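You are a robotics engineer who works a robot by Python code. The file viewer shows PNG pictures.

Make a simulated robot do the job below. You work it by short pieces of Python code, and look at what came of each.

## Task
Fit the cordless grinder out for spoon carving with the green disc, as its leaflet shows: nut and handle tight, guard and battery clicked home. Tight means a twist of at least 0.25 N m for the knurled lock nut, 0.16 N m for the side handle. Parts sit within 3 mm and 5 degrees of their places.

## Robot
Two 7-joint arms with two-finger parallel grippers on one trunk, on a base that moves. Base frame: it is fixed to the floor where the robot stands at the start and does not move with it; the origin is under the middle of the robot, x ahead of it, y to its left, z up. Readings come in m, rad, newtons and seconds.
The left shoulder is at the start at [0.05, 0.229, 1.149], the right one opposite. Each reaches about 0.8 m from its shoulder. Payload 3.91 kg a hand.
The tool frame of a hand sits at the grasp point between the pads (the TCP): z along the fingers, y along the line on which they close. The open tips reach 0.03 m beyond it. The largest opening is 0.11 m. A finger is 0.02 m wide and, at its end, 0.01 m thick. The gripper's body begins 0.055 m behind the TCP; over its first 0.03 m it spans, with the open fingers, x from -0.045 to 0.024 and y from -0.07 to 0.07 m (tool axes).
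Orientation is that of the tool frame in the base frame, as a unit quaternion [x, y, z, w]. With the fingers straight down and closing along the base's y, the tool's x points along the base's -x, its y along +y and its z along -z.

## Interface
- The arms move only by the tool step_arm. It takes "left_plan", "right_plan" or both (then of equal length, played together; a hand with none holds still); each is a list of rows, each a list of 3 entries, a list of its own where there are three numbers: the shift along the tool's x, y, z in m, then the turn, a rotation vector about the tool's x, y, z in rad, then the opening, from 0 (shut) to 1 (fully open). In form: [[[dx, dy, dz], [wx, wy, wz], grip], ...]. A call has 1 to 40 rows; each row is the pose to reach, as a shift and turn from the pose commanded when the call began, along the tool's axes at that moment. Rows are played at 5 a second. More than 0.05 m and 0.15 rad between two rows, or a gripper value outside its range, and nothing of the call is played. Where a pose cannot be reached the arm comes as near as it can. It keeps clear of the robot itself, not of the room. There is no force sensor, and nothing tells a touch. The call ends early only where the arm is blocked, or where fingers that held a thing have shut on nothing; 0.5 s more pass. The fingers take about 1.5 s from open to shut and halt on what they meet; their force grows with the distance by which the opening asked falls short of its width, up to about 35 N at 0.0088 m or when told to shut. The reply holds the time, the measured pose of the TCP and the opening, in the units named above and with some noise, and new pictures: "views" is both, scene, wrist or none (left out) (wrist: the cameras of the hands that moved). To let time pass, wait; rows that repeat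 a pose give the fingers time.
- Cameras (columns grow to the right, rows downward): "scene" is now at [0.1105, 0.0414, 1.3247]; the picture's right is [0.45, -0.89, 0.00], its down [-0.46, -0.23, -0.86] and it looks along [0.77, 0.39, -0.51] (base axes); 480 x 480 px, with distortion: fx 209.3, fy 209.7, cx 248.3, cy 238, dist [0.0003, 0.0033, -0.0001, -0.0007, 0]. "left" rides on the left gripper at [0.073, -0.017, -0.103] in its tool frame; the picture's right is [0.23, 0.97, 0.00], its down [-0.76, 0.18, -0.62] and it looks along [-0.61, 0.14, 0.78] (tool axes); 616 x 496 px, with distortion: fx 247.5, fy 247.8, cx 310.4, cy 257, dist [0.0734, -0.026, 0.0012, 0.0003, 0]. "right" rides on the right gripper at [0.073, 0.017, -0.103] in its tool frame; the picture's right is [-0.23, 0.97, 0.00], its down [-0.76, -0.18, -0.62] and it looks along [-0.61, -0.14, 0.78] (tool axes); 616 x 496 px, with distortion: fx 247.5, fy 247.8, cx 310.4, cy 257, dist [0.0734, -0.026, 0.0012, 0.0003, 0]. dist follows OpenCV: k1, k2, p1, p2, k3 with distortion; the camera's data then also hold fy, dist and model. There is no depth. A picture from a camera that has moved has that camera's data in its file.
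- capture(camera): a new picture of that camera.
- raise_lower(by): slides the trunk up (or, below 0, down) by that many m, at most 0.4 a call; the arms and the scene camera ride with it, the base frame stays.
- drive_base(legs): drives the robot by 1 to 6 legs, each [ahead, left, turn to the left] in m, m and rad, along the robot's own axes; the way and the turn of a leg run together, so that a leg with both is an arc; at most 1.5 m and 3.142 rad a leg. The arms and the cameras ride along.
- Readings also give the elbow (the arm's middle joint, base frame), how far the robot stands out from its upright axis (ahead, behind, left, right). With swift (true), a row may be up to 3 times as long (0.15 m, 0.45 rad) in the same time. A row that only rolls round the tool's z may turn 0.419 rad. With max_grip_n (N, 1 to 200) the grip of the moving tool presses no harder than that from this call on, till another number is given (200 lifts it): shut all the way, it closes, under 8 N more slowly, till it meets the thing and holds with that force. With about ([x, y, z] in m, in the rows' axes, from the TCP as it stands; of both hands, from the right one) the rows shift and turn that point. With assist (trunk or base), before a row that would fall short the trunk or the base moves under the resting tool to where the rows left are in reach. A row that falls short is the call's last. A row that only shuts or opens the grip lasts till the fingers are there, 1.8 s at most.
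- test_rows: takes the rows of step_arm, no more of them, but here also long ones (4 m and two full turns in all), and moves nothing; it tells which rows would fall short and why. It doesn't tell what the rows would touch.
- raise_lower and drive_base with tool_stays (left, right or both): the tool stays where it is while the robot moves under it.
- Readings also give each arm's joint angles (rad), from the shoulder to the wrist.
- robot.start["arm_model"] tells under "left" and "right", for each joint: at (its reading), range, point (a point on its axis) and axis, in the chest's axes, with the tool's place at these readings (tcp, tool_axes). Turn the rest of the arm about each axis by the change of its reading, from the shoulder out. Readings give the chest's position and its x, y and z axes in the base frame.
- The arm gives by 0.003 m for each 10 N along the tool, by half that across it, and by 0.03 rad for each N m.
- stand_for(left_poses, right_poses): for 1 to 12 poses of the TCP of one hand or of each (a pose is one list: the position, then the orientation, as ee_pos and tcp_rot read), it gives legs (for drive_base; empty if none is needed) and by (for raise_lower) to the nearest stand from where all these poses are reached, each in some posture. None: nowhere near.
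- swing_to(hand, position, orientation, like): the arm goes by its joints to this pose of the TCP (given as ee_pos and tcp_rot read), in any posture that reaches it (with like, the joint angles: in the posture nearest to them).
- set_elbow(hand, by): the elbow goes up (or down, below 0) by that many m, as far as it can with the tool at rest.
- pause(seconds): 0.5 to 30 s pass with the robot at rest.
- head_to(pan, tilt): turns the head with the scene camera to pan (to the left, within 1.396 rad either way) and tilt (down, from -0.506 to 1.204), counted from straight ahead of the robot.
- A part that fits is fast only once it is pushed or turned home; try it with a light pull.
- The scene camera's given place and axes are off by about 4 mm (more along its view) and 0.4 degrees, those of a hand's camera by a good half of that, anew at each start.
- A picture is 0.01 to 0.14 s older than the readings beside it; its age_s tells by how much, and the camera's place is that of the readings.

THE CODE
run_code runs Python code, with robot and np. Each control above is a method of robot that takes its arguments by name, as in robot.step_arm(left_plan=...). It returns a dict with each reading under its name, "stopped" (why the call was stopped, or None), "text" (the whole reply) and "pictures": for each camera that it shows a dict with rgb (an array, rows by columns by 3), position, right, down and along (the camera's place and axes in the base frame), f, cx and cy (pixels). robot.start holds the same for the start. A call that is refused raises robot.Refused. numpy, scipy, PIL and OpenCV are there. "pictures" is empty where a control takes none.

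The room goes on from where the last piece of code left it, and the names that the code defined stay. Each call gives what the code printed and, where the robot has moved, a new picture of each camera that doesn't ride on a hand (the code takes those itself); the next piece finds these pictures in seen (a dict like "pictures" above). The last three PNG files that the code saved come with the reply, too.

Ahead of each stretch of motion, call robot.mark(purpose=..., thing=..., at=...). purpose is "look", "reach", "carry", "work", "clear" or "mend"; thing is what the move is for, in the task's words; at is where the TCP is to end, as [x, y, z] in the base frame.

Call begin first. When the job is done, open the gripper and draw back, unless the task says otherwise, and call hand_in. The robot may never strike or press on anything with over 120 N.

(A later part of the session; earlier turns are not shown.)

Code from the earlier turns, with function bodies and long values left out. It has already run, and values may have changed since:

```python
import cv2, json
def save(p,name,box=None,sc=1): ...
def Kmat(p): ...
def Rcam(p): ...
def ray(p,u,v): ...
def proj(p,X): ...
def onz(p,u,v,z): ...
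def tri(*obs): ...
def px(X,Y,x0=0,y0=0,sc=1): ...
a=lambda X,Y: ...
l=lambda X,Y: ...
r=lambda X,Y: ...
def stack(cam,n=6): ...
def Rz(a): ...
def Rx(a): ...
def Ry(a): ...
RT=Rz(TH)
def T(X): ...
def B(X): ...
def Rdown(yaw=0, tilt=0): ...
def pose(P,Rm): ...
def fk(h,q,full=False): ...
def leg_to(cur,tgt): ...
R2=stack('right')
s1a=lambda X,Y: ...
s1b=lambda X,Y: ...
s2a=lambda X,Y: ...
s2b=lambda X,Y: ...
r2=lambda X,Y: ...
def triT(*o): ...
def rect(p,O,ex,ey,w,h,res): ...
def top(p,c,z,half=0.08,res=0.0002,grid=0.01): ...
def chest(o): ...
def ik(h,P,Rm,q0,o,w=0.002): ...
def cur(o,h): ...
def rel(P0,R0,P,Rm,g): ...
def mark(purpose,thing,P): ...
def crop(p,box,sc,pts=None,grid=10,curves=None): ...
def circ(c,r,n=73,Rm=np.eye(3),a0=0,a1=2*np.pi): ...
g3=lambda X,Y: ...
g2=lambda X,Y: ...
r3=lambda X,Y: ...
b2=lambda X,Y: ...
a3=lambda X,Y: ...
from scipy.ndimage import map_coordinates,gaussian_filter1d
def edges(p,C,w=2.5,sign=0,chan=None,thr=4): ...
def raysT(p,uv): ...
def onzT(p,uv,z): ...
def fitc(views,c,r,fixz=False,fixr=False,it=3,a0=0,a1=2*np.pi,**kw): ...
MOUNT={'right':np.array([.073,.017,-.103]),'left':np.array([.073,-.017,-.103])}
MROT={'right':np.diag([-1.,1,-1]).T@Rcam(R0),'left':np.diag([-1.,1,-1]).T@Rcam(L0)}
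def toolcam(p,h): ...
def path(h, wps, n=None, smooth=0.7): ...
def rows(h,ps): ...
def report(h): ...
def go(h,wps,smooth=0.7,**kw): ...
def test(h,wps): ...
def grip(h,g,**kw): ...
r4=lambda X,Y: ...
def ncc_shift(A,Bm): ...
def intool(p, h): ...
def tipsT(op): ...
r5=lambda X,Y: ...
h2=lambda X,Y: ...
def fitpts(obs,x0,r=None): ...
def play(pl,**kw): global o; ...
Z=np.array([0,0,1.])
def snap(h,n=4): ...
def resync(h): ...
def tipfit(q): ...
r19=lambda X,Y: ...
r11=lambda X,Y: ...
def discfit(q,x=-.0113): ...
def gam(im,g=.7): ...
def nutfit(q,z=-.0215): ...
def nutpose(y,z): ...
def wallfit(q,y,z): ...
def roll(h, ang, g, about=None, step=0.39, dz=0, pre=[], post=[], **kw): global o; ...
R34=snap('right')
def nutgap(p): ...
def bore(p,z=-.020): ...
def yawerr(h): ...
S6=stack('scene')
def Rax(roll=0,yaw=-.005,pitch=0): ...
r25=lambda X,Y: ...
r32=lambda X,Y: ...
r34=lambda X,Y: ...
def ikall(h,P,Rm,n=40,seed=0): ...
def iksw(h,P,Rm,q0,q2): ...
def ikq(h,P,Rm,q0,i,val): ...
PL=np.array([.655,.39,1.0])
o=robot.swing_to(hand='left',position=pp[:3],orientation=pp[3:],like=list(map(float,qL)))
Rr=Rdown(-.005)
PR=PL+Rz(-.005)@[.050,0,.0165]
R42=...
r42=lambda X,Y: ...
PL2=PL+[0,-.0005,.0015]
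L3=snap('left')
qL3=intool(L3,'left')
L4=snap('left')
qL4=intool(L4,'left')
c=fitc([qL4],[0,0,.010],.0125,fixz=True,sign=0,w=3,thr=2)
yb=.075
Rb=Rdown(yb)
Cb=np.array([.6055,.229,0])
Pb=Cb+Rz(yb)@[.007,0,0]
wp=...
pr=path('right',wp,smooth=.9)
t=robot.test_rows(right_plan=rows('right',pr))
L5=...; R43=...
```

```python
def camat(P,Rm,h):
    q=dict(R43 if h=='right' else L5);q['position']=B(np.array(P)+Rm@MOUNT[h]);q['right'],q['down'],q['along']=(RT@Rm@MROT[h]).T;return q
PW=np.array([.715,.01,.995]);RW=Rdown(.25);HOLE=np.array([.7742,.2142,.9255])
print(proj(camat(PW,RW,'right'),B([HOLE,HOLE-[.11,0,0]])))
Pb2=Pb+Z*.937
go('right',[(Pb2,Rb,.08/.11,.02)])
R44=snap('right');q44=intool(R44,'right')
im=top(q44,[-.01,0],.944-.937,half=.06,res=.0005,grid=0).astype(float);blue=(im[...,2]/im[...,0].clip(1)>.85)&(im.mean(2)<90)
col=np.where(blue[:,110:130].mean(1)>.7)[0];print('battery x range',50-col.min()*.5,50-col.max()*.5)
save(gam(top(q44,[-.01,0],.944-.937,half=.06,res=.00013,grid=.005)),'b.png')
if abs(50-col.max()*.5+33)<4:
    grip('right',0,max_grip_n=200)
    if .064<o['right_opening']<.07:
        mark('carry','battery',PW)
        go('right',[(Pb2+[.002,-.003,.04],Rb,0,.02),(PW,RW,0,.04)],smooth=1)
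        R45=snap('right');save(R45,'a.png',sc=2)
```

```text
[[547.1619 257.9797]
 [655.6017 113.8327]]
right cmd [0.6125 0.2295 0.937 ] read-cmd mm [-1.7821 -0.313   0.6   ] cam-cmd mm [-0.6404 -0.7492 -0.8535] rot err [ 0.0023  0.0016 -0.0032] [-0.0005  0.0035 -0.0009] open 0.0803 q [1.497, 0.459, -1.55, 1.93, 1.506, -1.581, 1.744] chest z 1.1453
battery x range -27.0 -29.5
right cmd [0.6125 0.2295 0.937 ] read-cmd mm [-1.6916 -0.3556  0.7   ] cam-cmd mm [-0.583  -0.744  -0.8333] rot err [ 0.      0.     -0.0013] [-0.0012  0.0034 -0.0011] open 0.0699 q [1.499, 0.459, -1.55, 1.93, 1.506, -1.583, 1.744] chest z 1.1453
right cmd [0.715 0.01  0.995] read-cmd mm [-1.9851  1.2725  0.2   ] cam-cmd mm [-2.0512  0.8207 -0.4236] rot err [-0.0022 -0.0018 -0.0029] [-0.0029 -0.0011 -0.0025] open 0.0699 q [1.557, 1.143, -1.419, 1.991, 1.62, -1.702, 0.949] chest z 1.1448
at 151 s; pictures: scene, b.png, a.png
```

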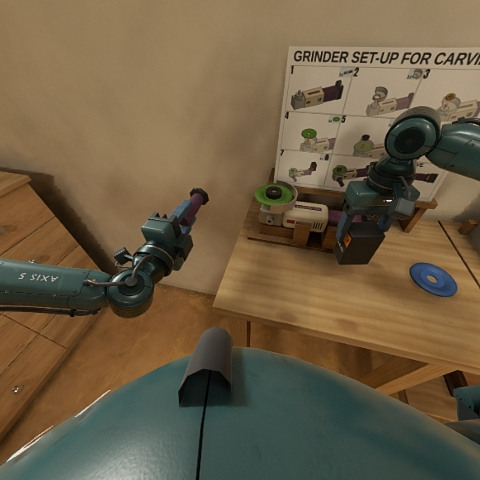

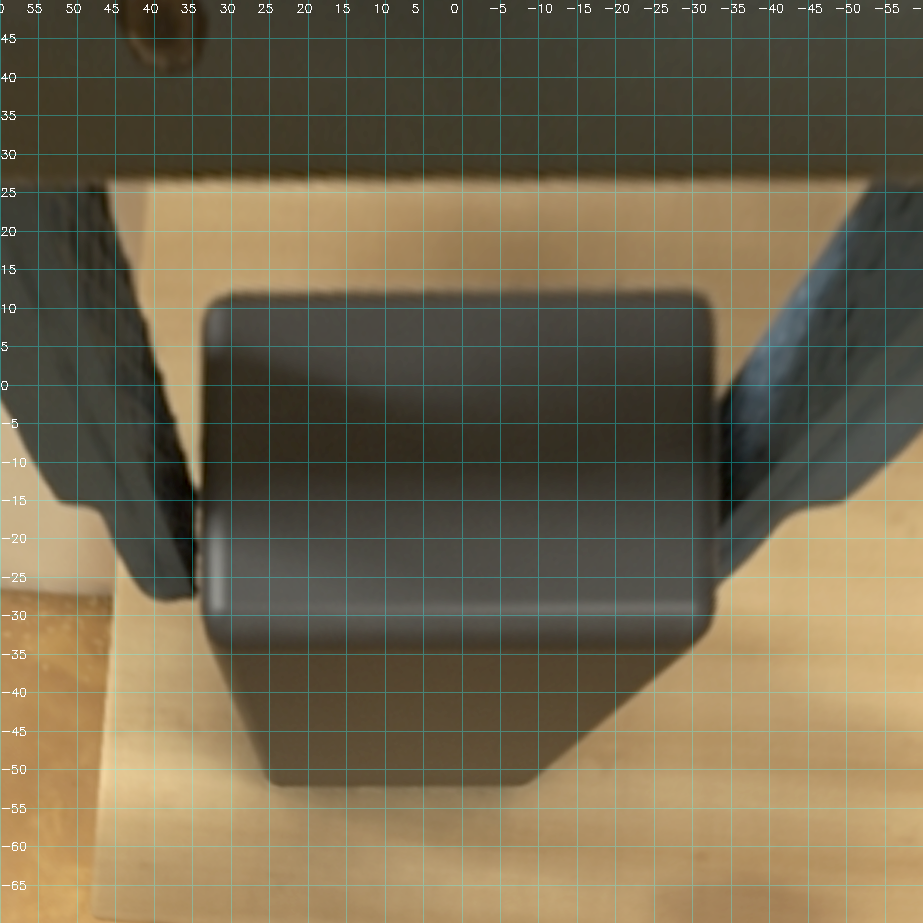

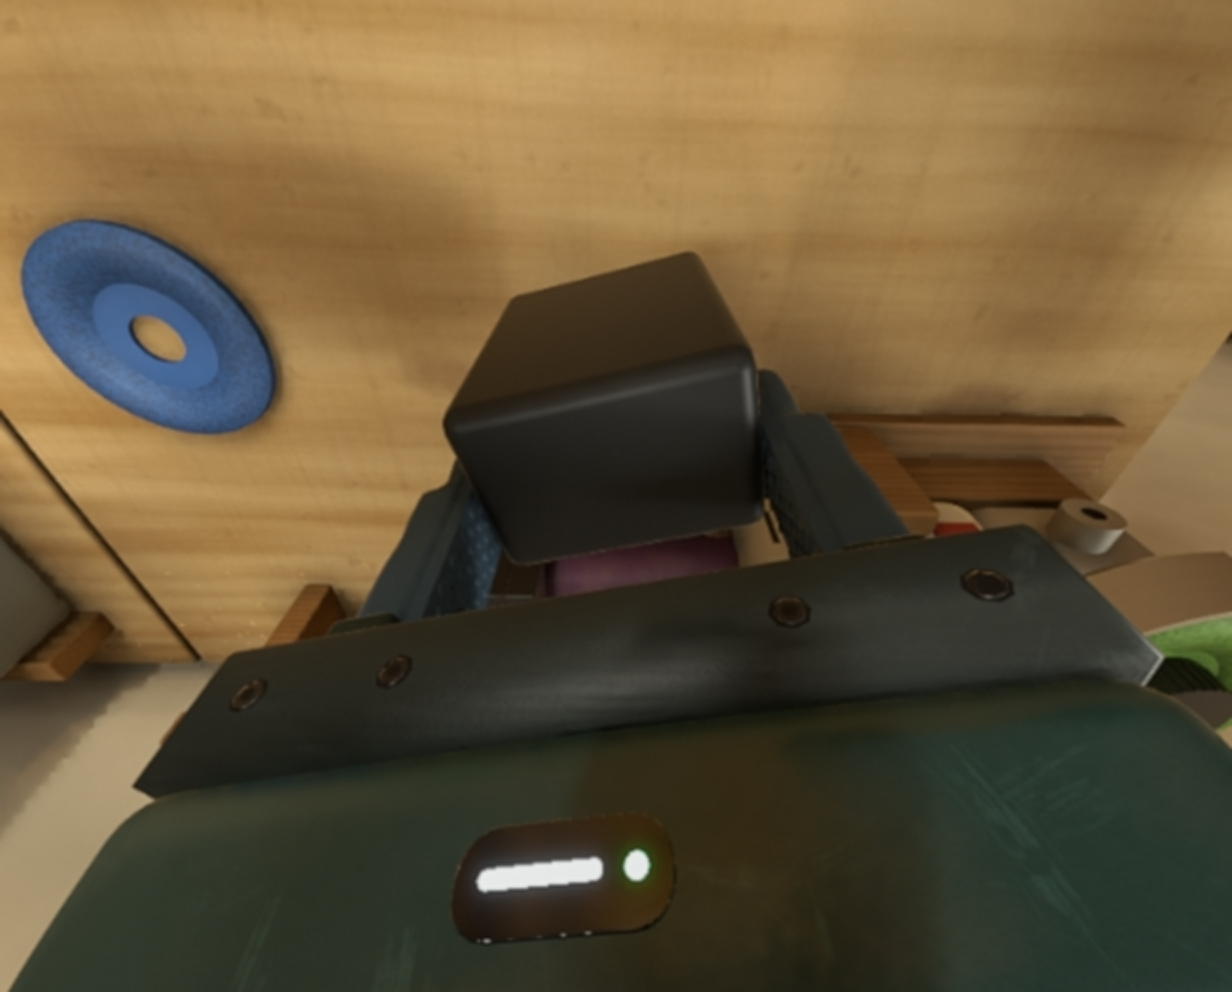

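```python
r0=-1.7;PI_=np.array([.652,.2148,.9255])
wp=[([.645,.27,.975],Rax(-1.65),0,.035),(PI_+[-.004,.003,.01],Rax(r0),0,.03),(PI_,Rax(r0),0,.008)]
pl=path('left',wp,smooth=1);t=robot.test_rows(left_plan=rows('left',pl+[(PI_+[.02,0,0],Rax(r),0) for r in(r0,0,1.5,1.7,1.8,1.9)]));print(len(pl),t['text'])
t=robot.test_rows(left_plan=rows('left',pl))
if 'every row' in t['text']:
    mark('carry','side handle',PI_+[.016,0,0])
    play({'left':pl})
    L6=snap('left');R46=snap('right');save(L6,'a.png',sc=2);save(crop(R46,(490,170,616,300),8),'b.png')
    qL6=intool(L6,'left');save(np.hstack([gam(top(qL6,[0,0],z,half=.06,res=.00017,grid=.005)) for z in(-.085,-.137)]),'c.png')
```

```text
10 every row is in reach
left cmd [0.652  0.2148 0.9255] read-cmd mm [ 0.1047  0.0024 -1.2   ] cam-cmd mm [ 0.6089  0.891  -1.8302] rot err [0.0017 0.0026 0.0001] [0.0004 0.0016 0.0022] open 0.0334 q [1.171, 0.148, -2.0, 1.934, -0.555, -1.604, 0.403] chest z 1.1448
at 153 s; pictures: scene, a.png, b.png, c.png
```

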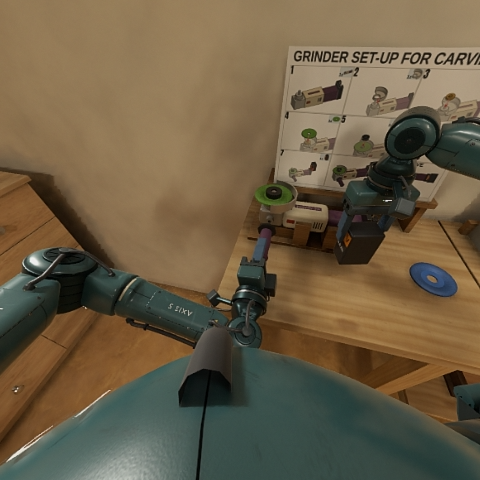

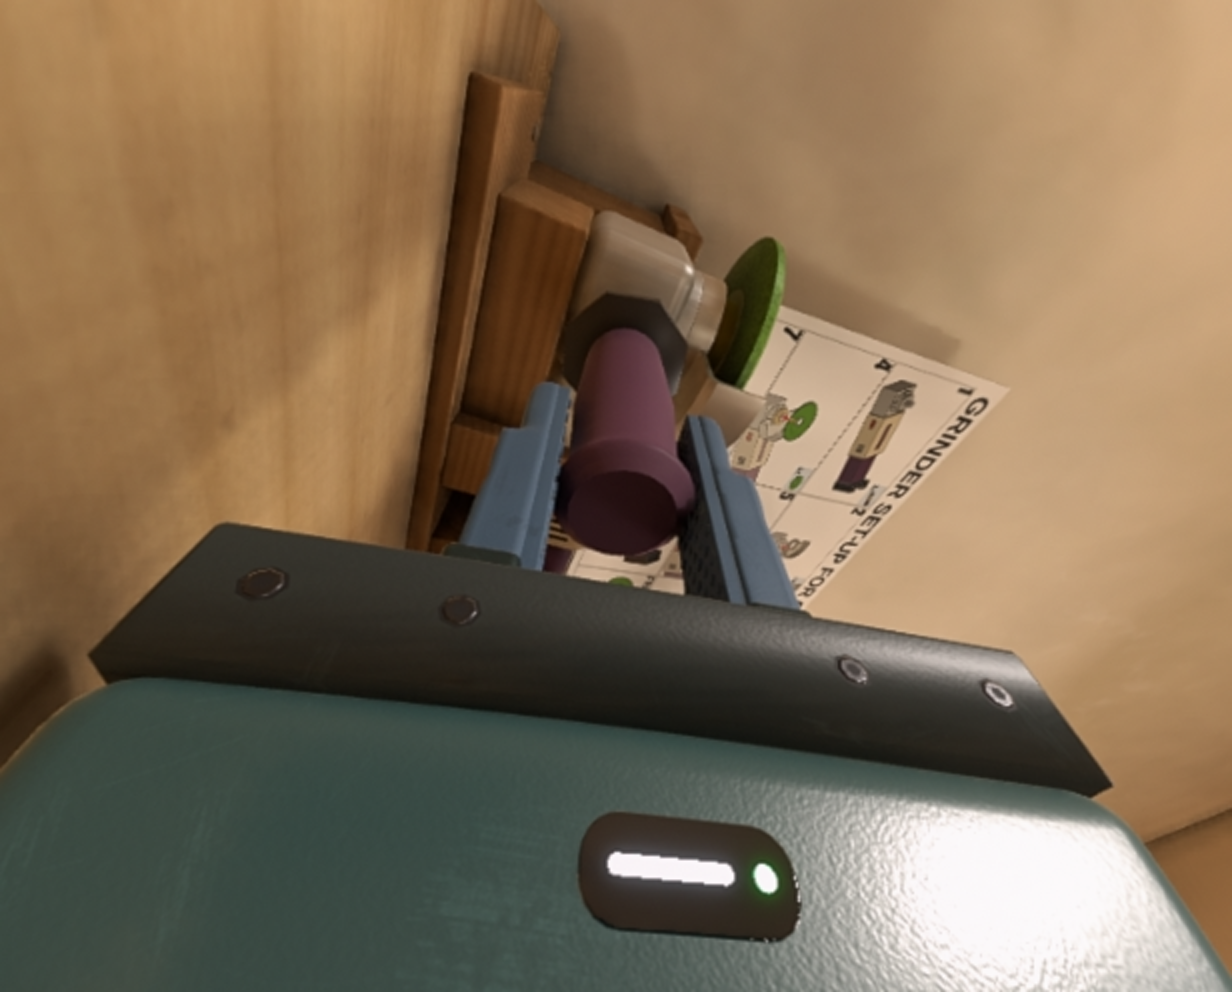

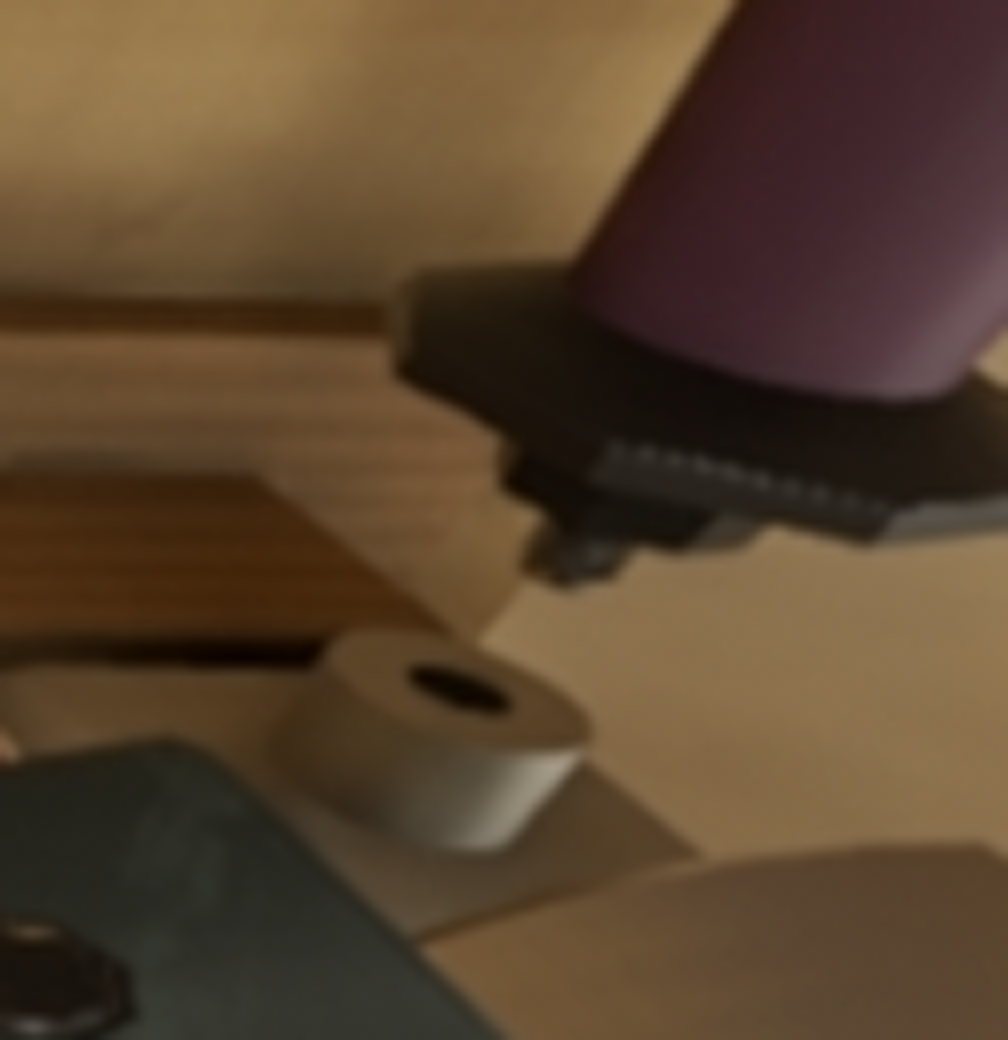

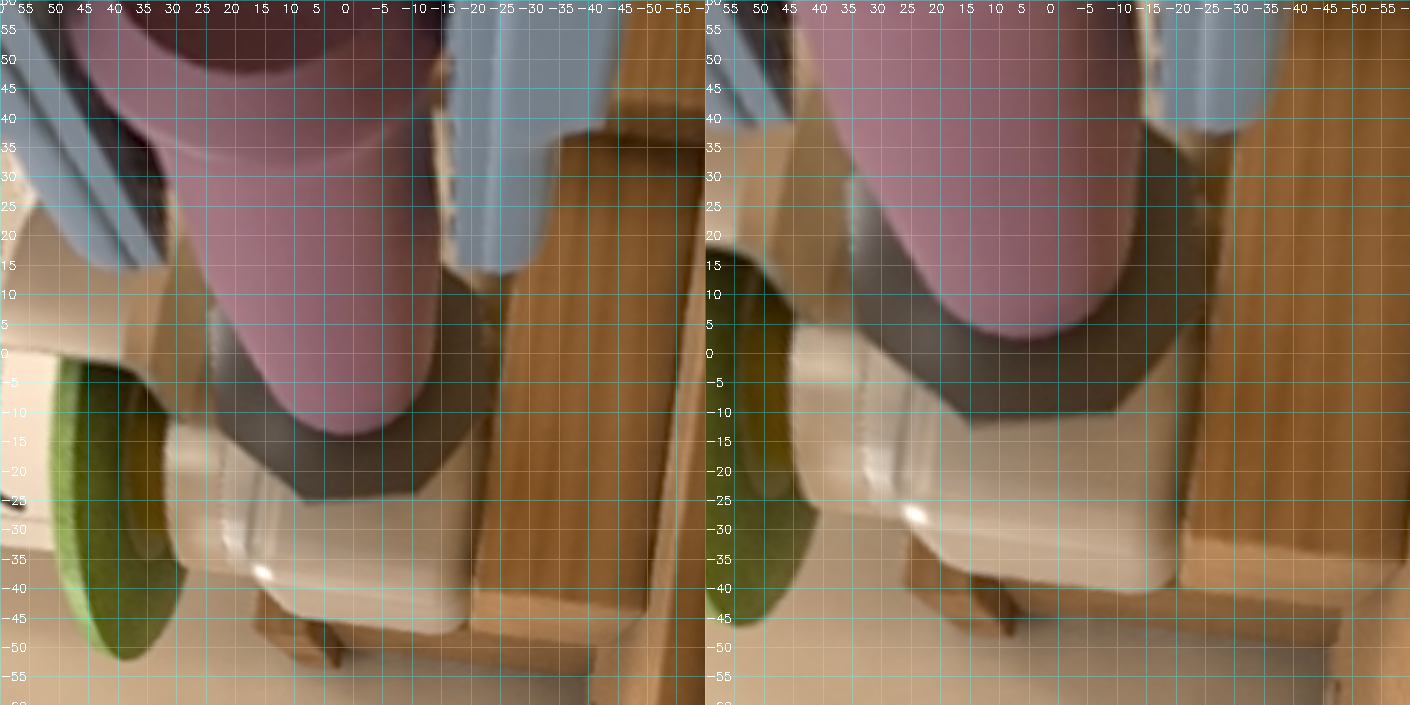

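```python
def onplane(p,uv,P0,n):
    o_,d=raysT(p,[uv]);d=d[0];return o_+d*((np.array(P0)-o_)@n)/(d@n)
c46=lambda X,Y:px(X,Y,490,170,8)
o_,d_=raysT(R46,[c46(458,689)]);n_=d_[0].copy();n_[0]=0;n_/=np.linalg.norm(n_);m_=np.cross([1,0,0],n_);print('n',n_,'m',m_)
h_=onplane(R46,c46(458,689),HOLE,n_);t_=onplane(R46,c46(566,572),HOLE,n_);print(h_,t_,(t_-h_)@m_)
im=rect(R46,h_-np.array([.06,0,0])+m_*.035,[1,0,0],-m_,.09,.07,.0001).copy();cv2.line(im,(0,350),(900,350),(0,255,255),1)
for k in range(0,900,50): cv2.line(im,(k,345),(k,355),(0,255,255),1)
save(gam(im),'a.png')
C0=np.array([.8158,.2143,0])
Pm,Rm=toolcam(L6,'left')
save(crop(L6,(230,80,420,220),7,curves=[circ(C0+Z*.980,.05),circ(C0+Z*.971,.026),circ(C0+Z*.959,.026),circ(C0+Z*.994,.0605,a0=np.pi,a1=2*np.pi),circ(HOLE,.004,Rm=Rax()),circ(Pm+Rm@[0.0012,0.0007,.111],.004,Rm=Rax())]),'b.png')
S7=stack('scene');save(np.hstack([crop(S6,(250,195,290,250),16),crop(S7,(250,195,290,250),16)]),'c.png')
```

```text
n [ 0.      0.7616 -0.648 ] m [-0.      0.648   0.7616]
[0.7711 0.2132 0.9243] [0.7554 0.2139 0.9251] 0.00100598494622155
at 153 s; pictures: a.png, b.png, c.png
```

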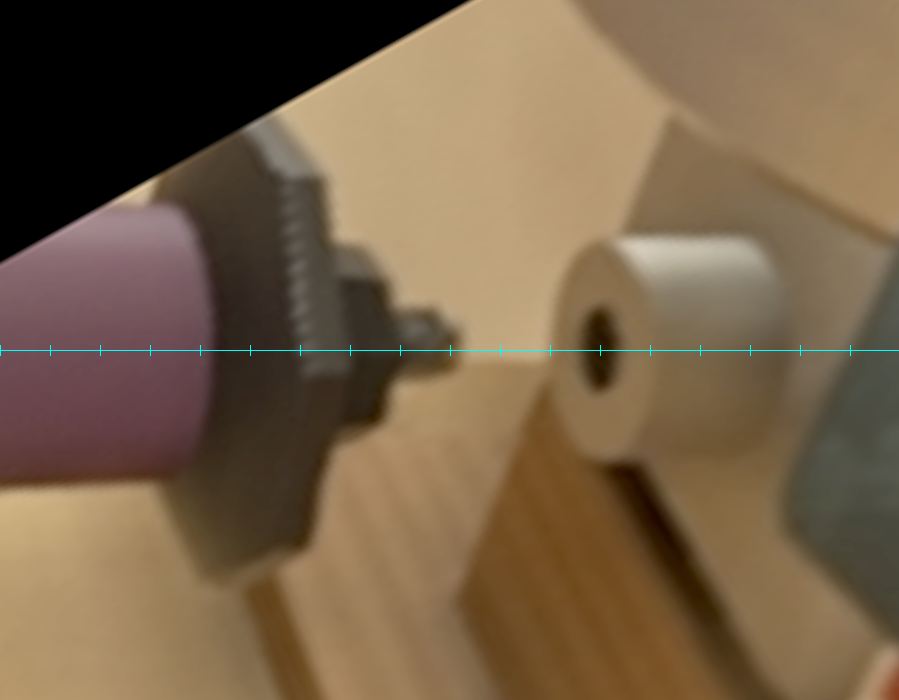

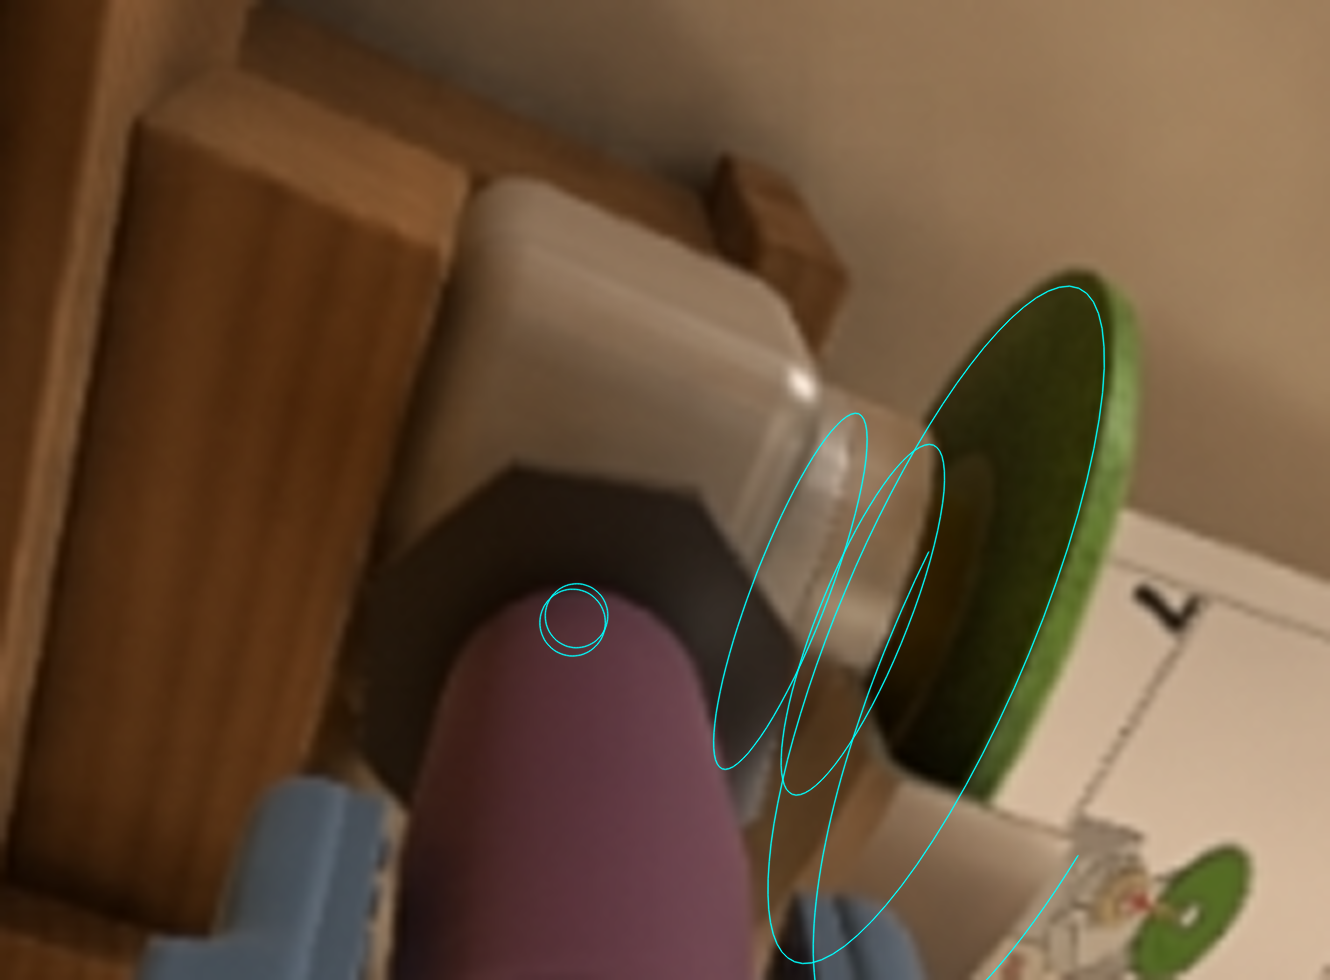

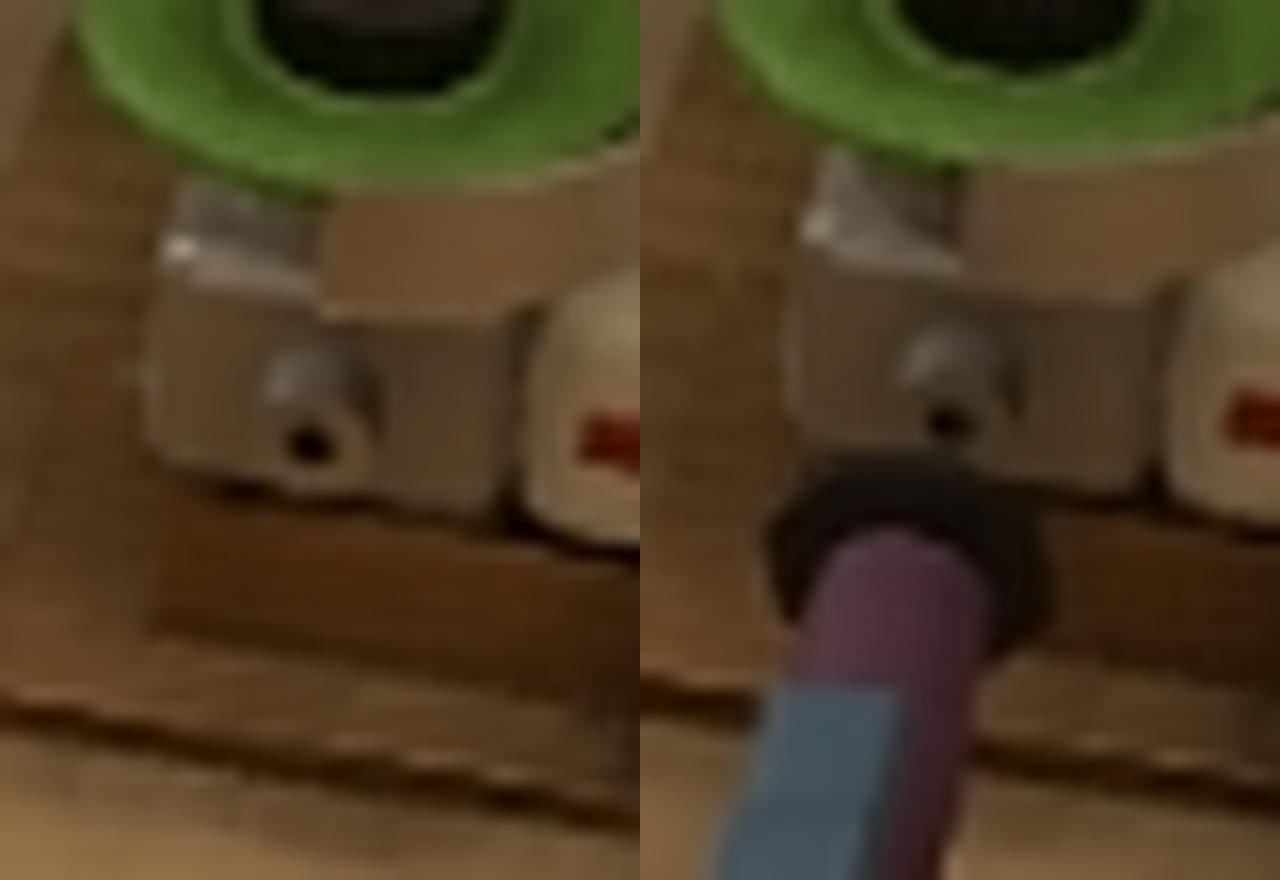

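```python
def front(p,c,u,half=.05,res=.00015,grid=.005):
    im=rect(p,[u,c[0]+half,c[1]+half],[0,-1,0],[0,0,-1],2*half,2*half,res).copy();im=gam(im);ov=im.copy()
    ks=lambda a:range(int(np.ceil((a-half)/grid)),int(np.floor((a+half)/grid))+1)
    for k in ks(c[1]): y=int(round((c[1]+half-k*grid)/res));cv2.line(ov,(0,y),(9999,y),(0,255,255),1)
    for k in ks(c[0]): x=int(round((c[0]+half-k*grid)/res));cv2.line(ov,(x,0),(x,9999),(0,255,255),1)
    im=cv2.addWeighted(im,.8,ov,.2,0)
    for k in ks(c[1]): cv2.putText(im,'%d'%round(k*grid*1e3),(0,int(round((c[1]+half-k*grid)/res))+4),0,.35,(255,255,255),1)
    for k in ks(c[0]): cv2.putText(im,'%d'%round(k*grid*1e3),(int(round((c[0]+half-k*grid)/res))-10,12),0,.35,(255,255,255),1)
    return im
save(np.hstack([front(L6,[.215,.935],.789),front(L6,[.215,.935],.7376)]),'a.png')
save(np.hstack([front(R42,[.215,.935],.7879),front(R42,[.215,.935],.7729)]),'b.png')
save(gam(top(S7,[.745,.218],.9255,half=.06,res=.00013,grid=.005)),'c.png')
```

```text
at 153 s; pictures: a.png, b.png, c.png
```

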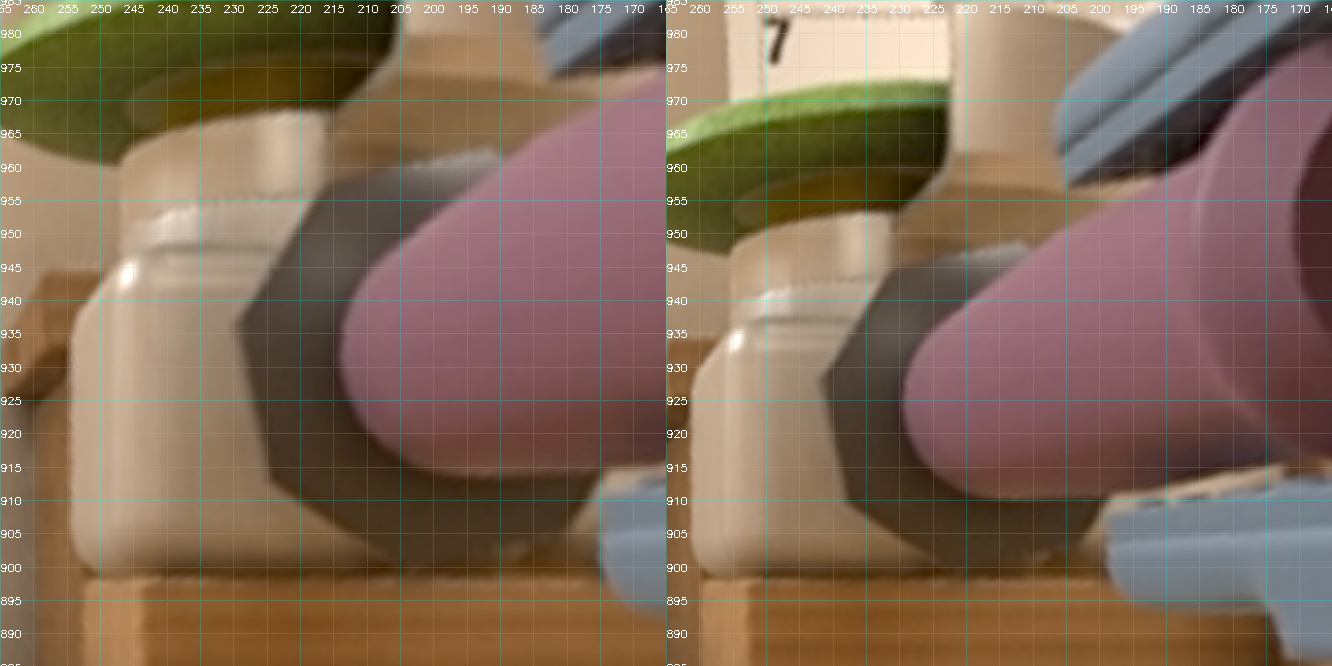

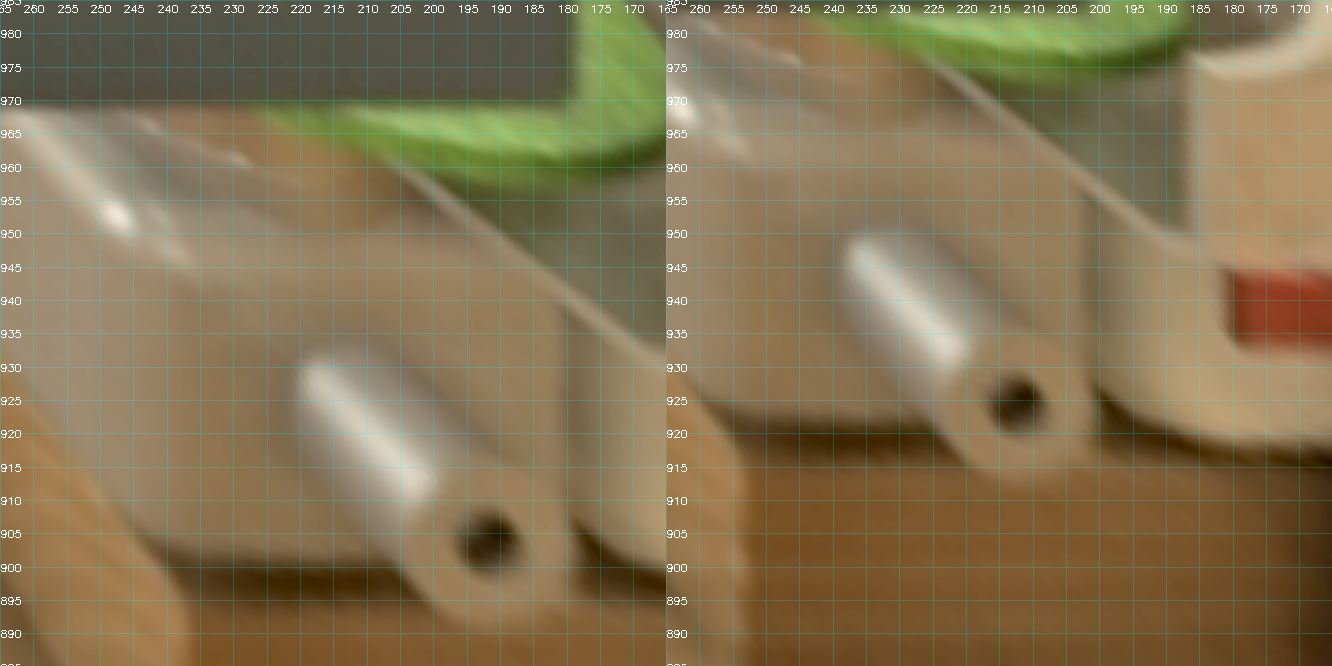

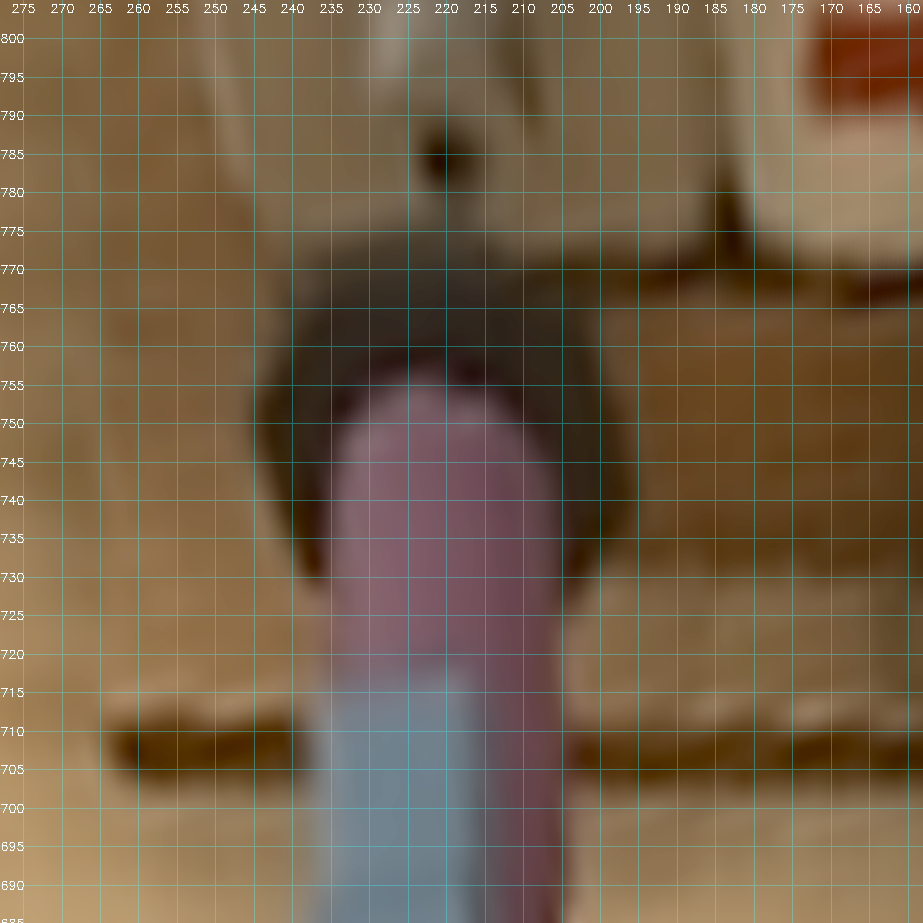

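```python
U=Rax()[:,2];PA=PI_+[0,-.0004,-.0002]
go('left',[(PA+U*.012,Rax(r0),0,.004),(PA+U*.020,Rax(r0),0,.002)])
def side(p):
    im=rect(p,h_-np.array([.04,0,0])+m_*.03,[1,0,0],-m_,.06,.06,.0001).copy();im=gam(im);cv2.line(im,(0,300),(900,300),(0,255,255),1)
    for k in range(0,900,50): cv2.line(im,(k,295),(k,305),(0,255,255),1)
    return im
L7=snap('left');R47=snap('right');save(np.hstack([side(R46),side(R47)]),'a.png')
save(np.hstack([gam(top(intool(p_,'left'),[0,0],-.085,half=.045,res=.00013,grid=.005)) for p_ in(L6,L7)]),'b.png')
```

```text
left cmd [0.672  0.2143 0.9253] read-cmd mm [-1.3729  0.4037 -0.2   ] cam-cmd mm [-2.2074 -1.0732 -0.9975] rot err [0.0009 0.004  0.0032] [0.0011 0.0057 0.0019] open 0.0334 q [1.18, 0.141, -1.974, 1.881, -0.532, -1.548, 0.41] chest z 1.1449
at 155 s; pictures: scene, a.png, b.png
```

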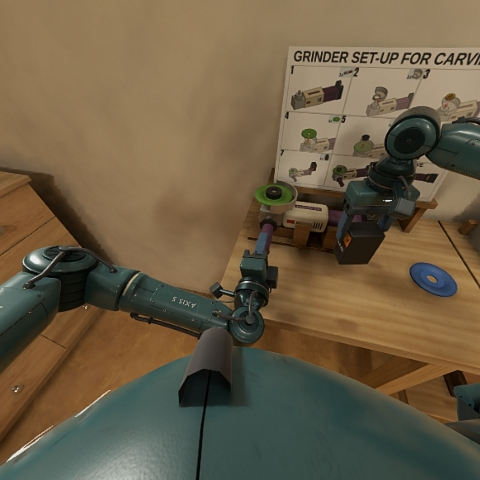

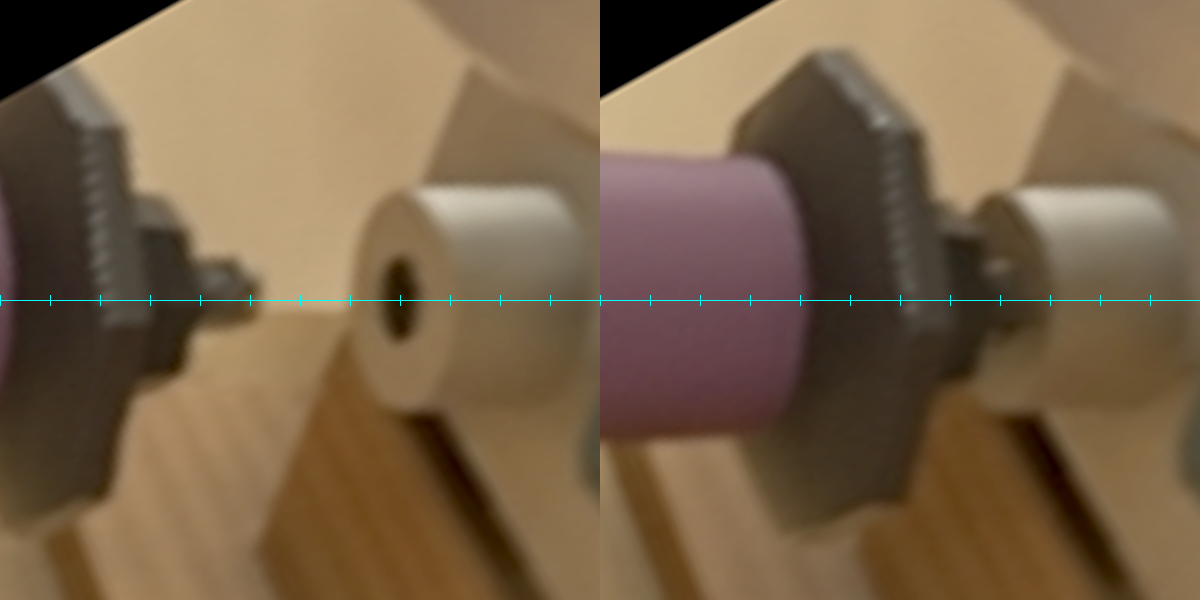

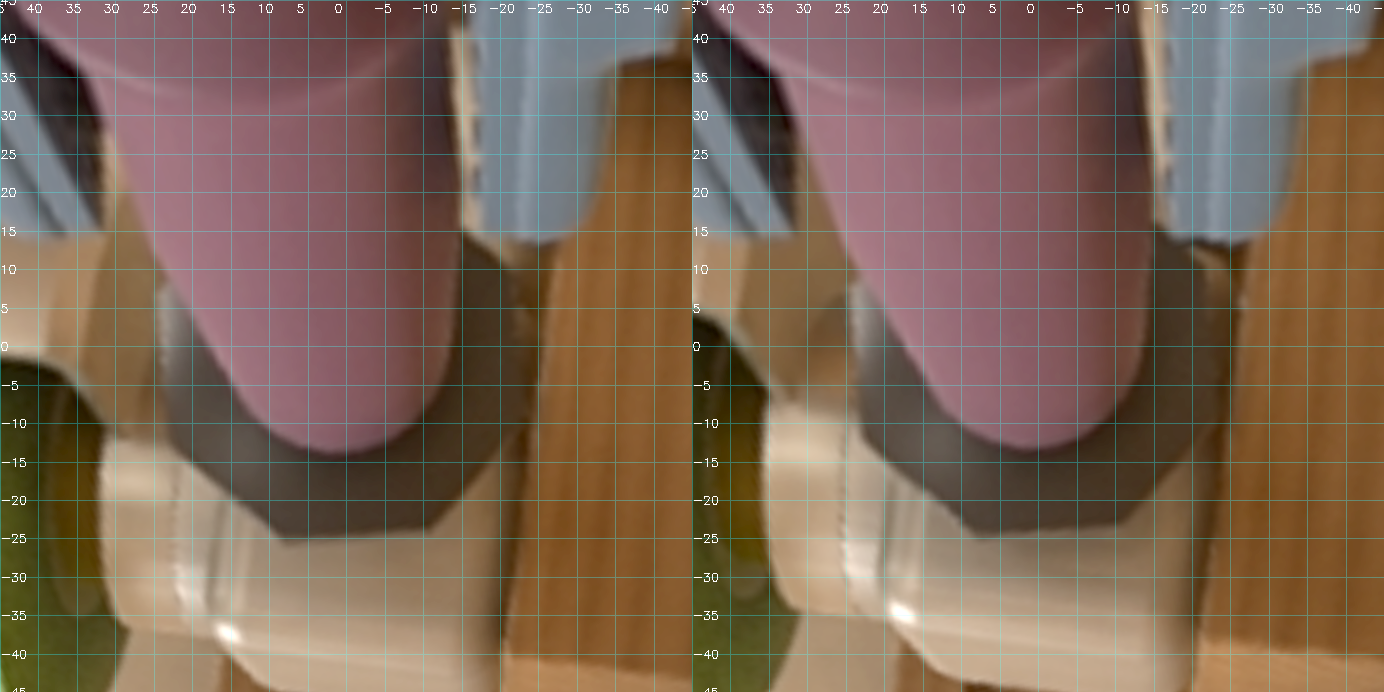

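```python
mark('work','side handle',PA+U*.025)
abL=[-.001,0,0]
roll('left',3.35,0,about=abL,dz=.0016,step=.33)
L8=snap('left');R48=snap('right');save(np.hstack([side(R47),side(R48)]),'a.png')
save(np.hstack([gam(top(intool(p_,'left'),[0,0],-.085,half=.045,res=.00013,grid=.005)) for p_ in(L7,L8)]),'b.png');save(L8,'c.png',sc=2)
def endfit(p_,z=.010): return fitc([intool(p_,'left')],[0,0,z],.01317,fixr=True,sign=0,w=3,thr=1.5)
print(endfit(L7),endfit(L8))
```

```text
left cmd [0.6736 0.2123 0.9253] read-cmd mm [-1.3396  1.8571  0.0503] cam-cmd mm [-2.6255  0.5824  0.875 ] rot err [-0.0039 -0.0023  0.0005] [-0.0013 -0.0048 -0.0005] open 0.0334 q [1.546, -0.108, -2.33, 1.869, -0.187, -1.709, -2.506] chest z 1.1454
(array([-0.0006,  0.0001,  0.0102]), 0.01317, 0.137, 86) (array([-0.0003,  0.0003,  0.0099]), 0.01317, 0.075, 87)
at 158 s; pictures: scene, a.png, b.png, c.png
```

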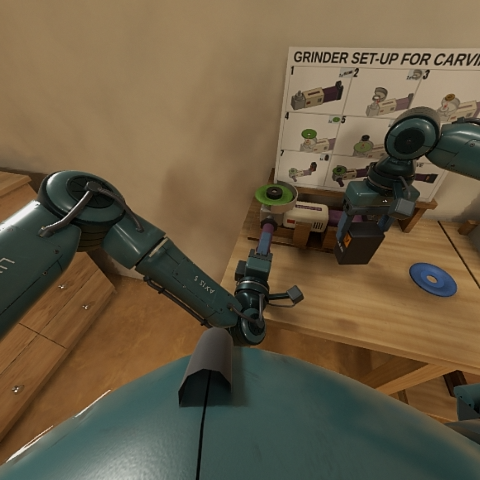

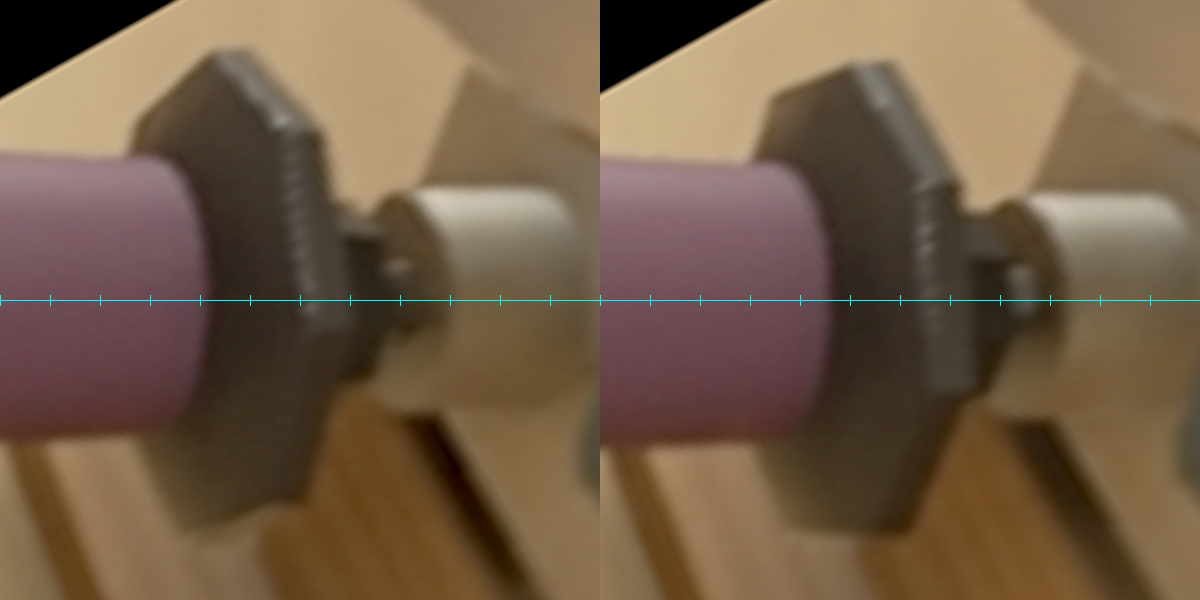

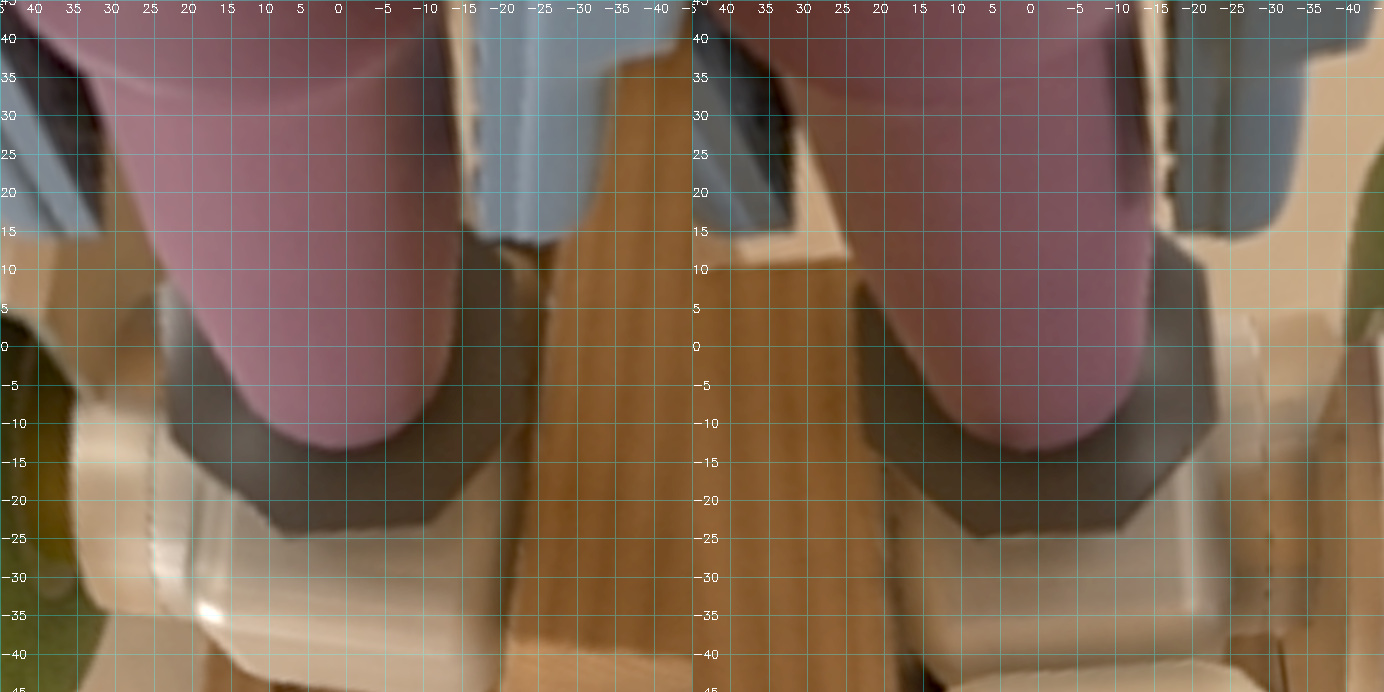

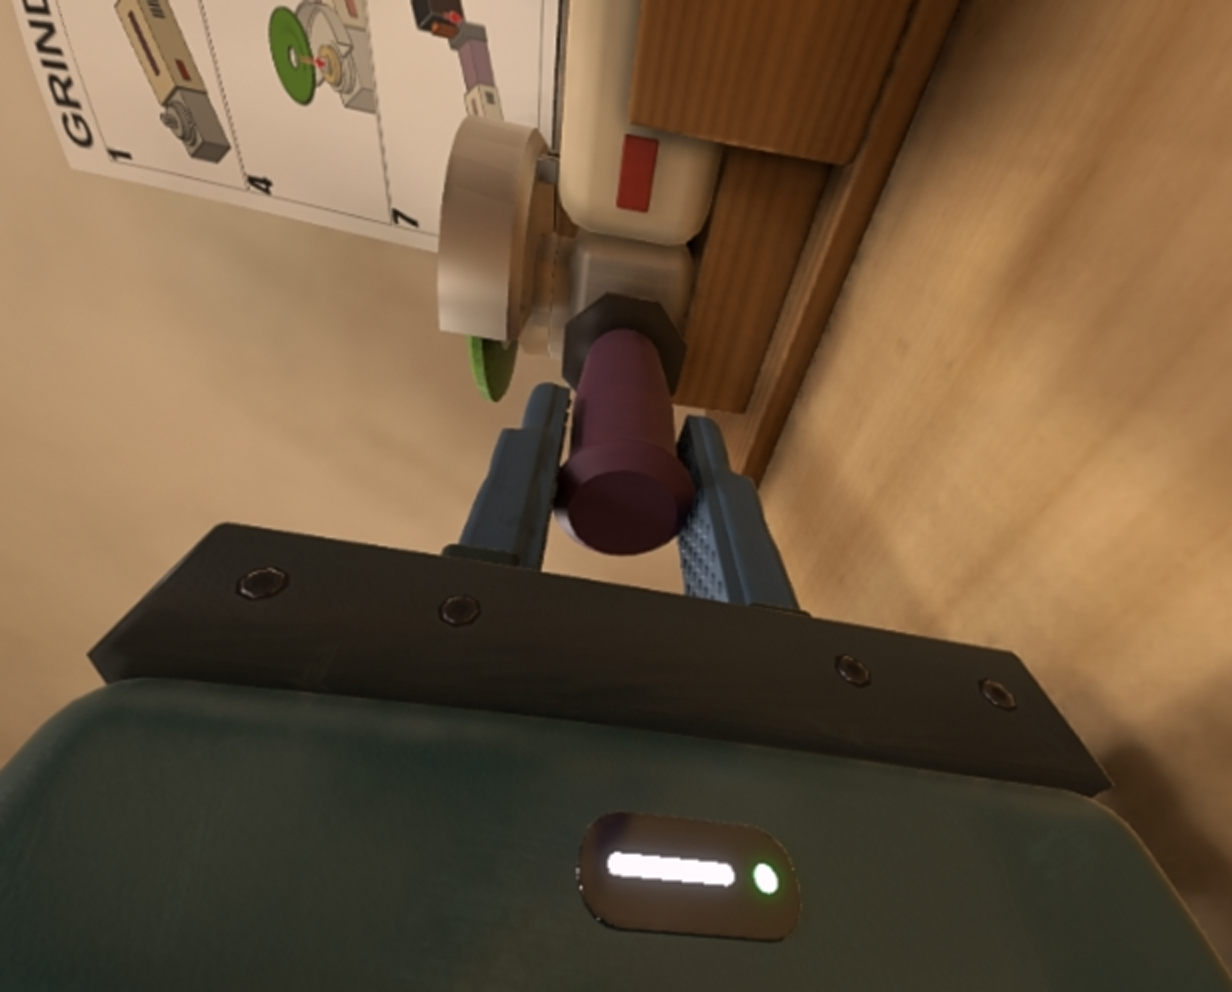

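```python
roll('left',.4,0,about=abL,dz=-.0042,step=.2)
L9=snap('left');R49=snap('right');save(np.hstack([side(R48),side(R49)]),'a.png');print(endfit(L9))
def hgap(p):
    im=rect(p,h_-np.array([.04,0,0])+m_*.03,[1,0,0],-m_,.06,.06,.0001).astype(float)
    a_=gaussian_filter1d((im[...,0]-im[...,1])[260:300].mean(0),5,order=1);x1=150+a_[150:330].argmin()
    b_=gaussian_filter1d(im.mean(2)[225:245].mean(0),5,order=1);x2=420+b_[420:500].argmax()
    return (x2-x1)/10
print([hgap(x) for x in(R47,R48,R49)])
```

```text
left cmd [0.6694 0.2124 0.925 ] read-cmd mm [2.3008 0.7739 1.3322] cam-cmd mm [2.0796 1.5052 0.0473] rot err [-0.0018 -0.0027  0.0024] [ 0.0004 -0.003   0.0006] open 0.0334 q [1.634, -0.197, -2.412, 1.874, -0.077, -1.731, -2.78] chest z 1.1464
(array([-0.0002,  0.0004,  0.0096]), 0.01317, 0.096, 90)
[np.float64(23.2), np.float64(22.1), np.float64(22.4)]
at 159 s; pictures: scene, a.png
```

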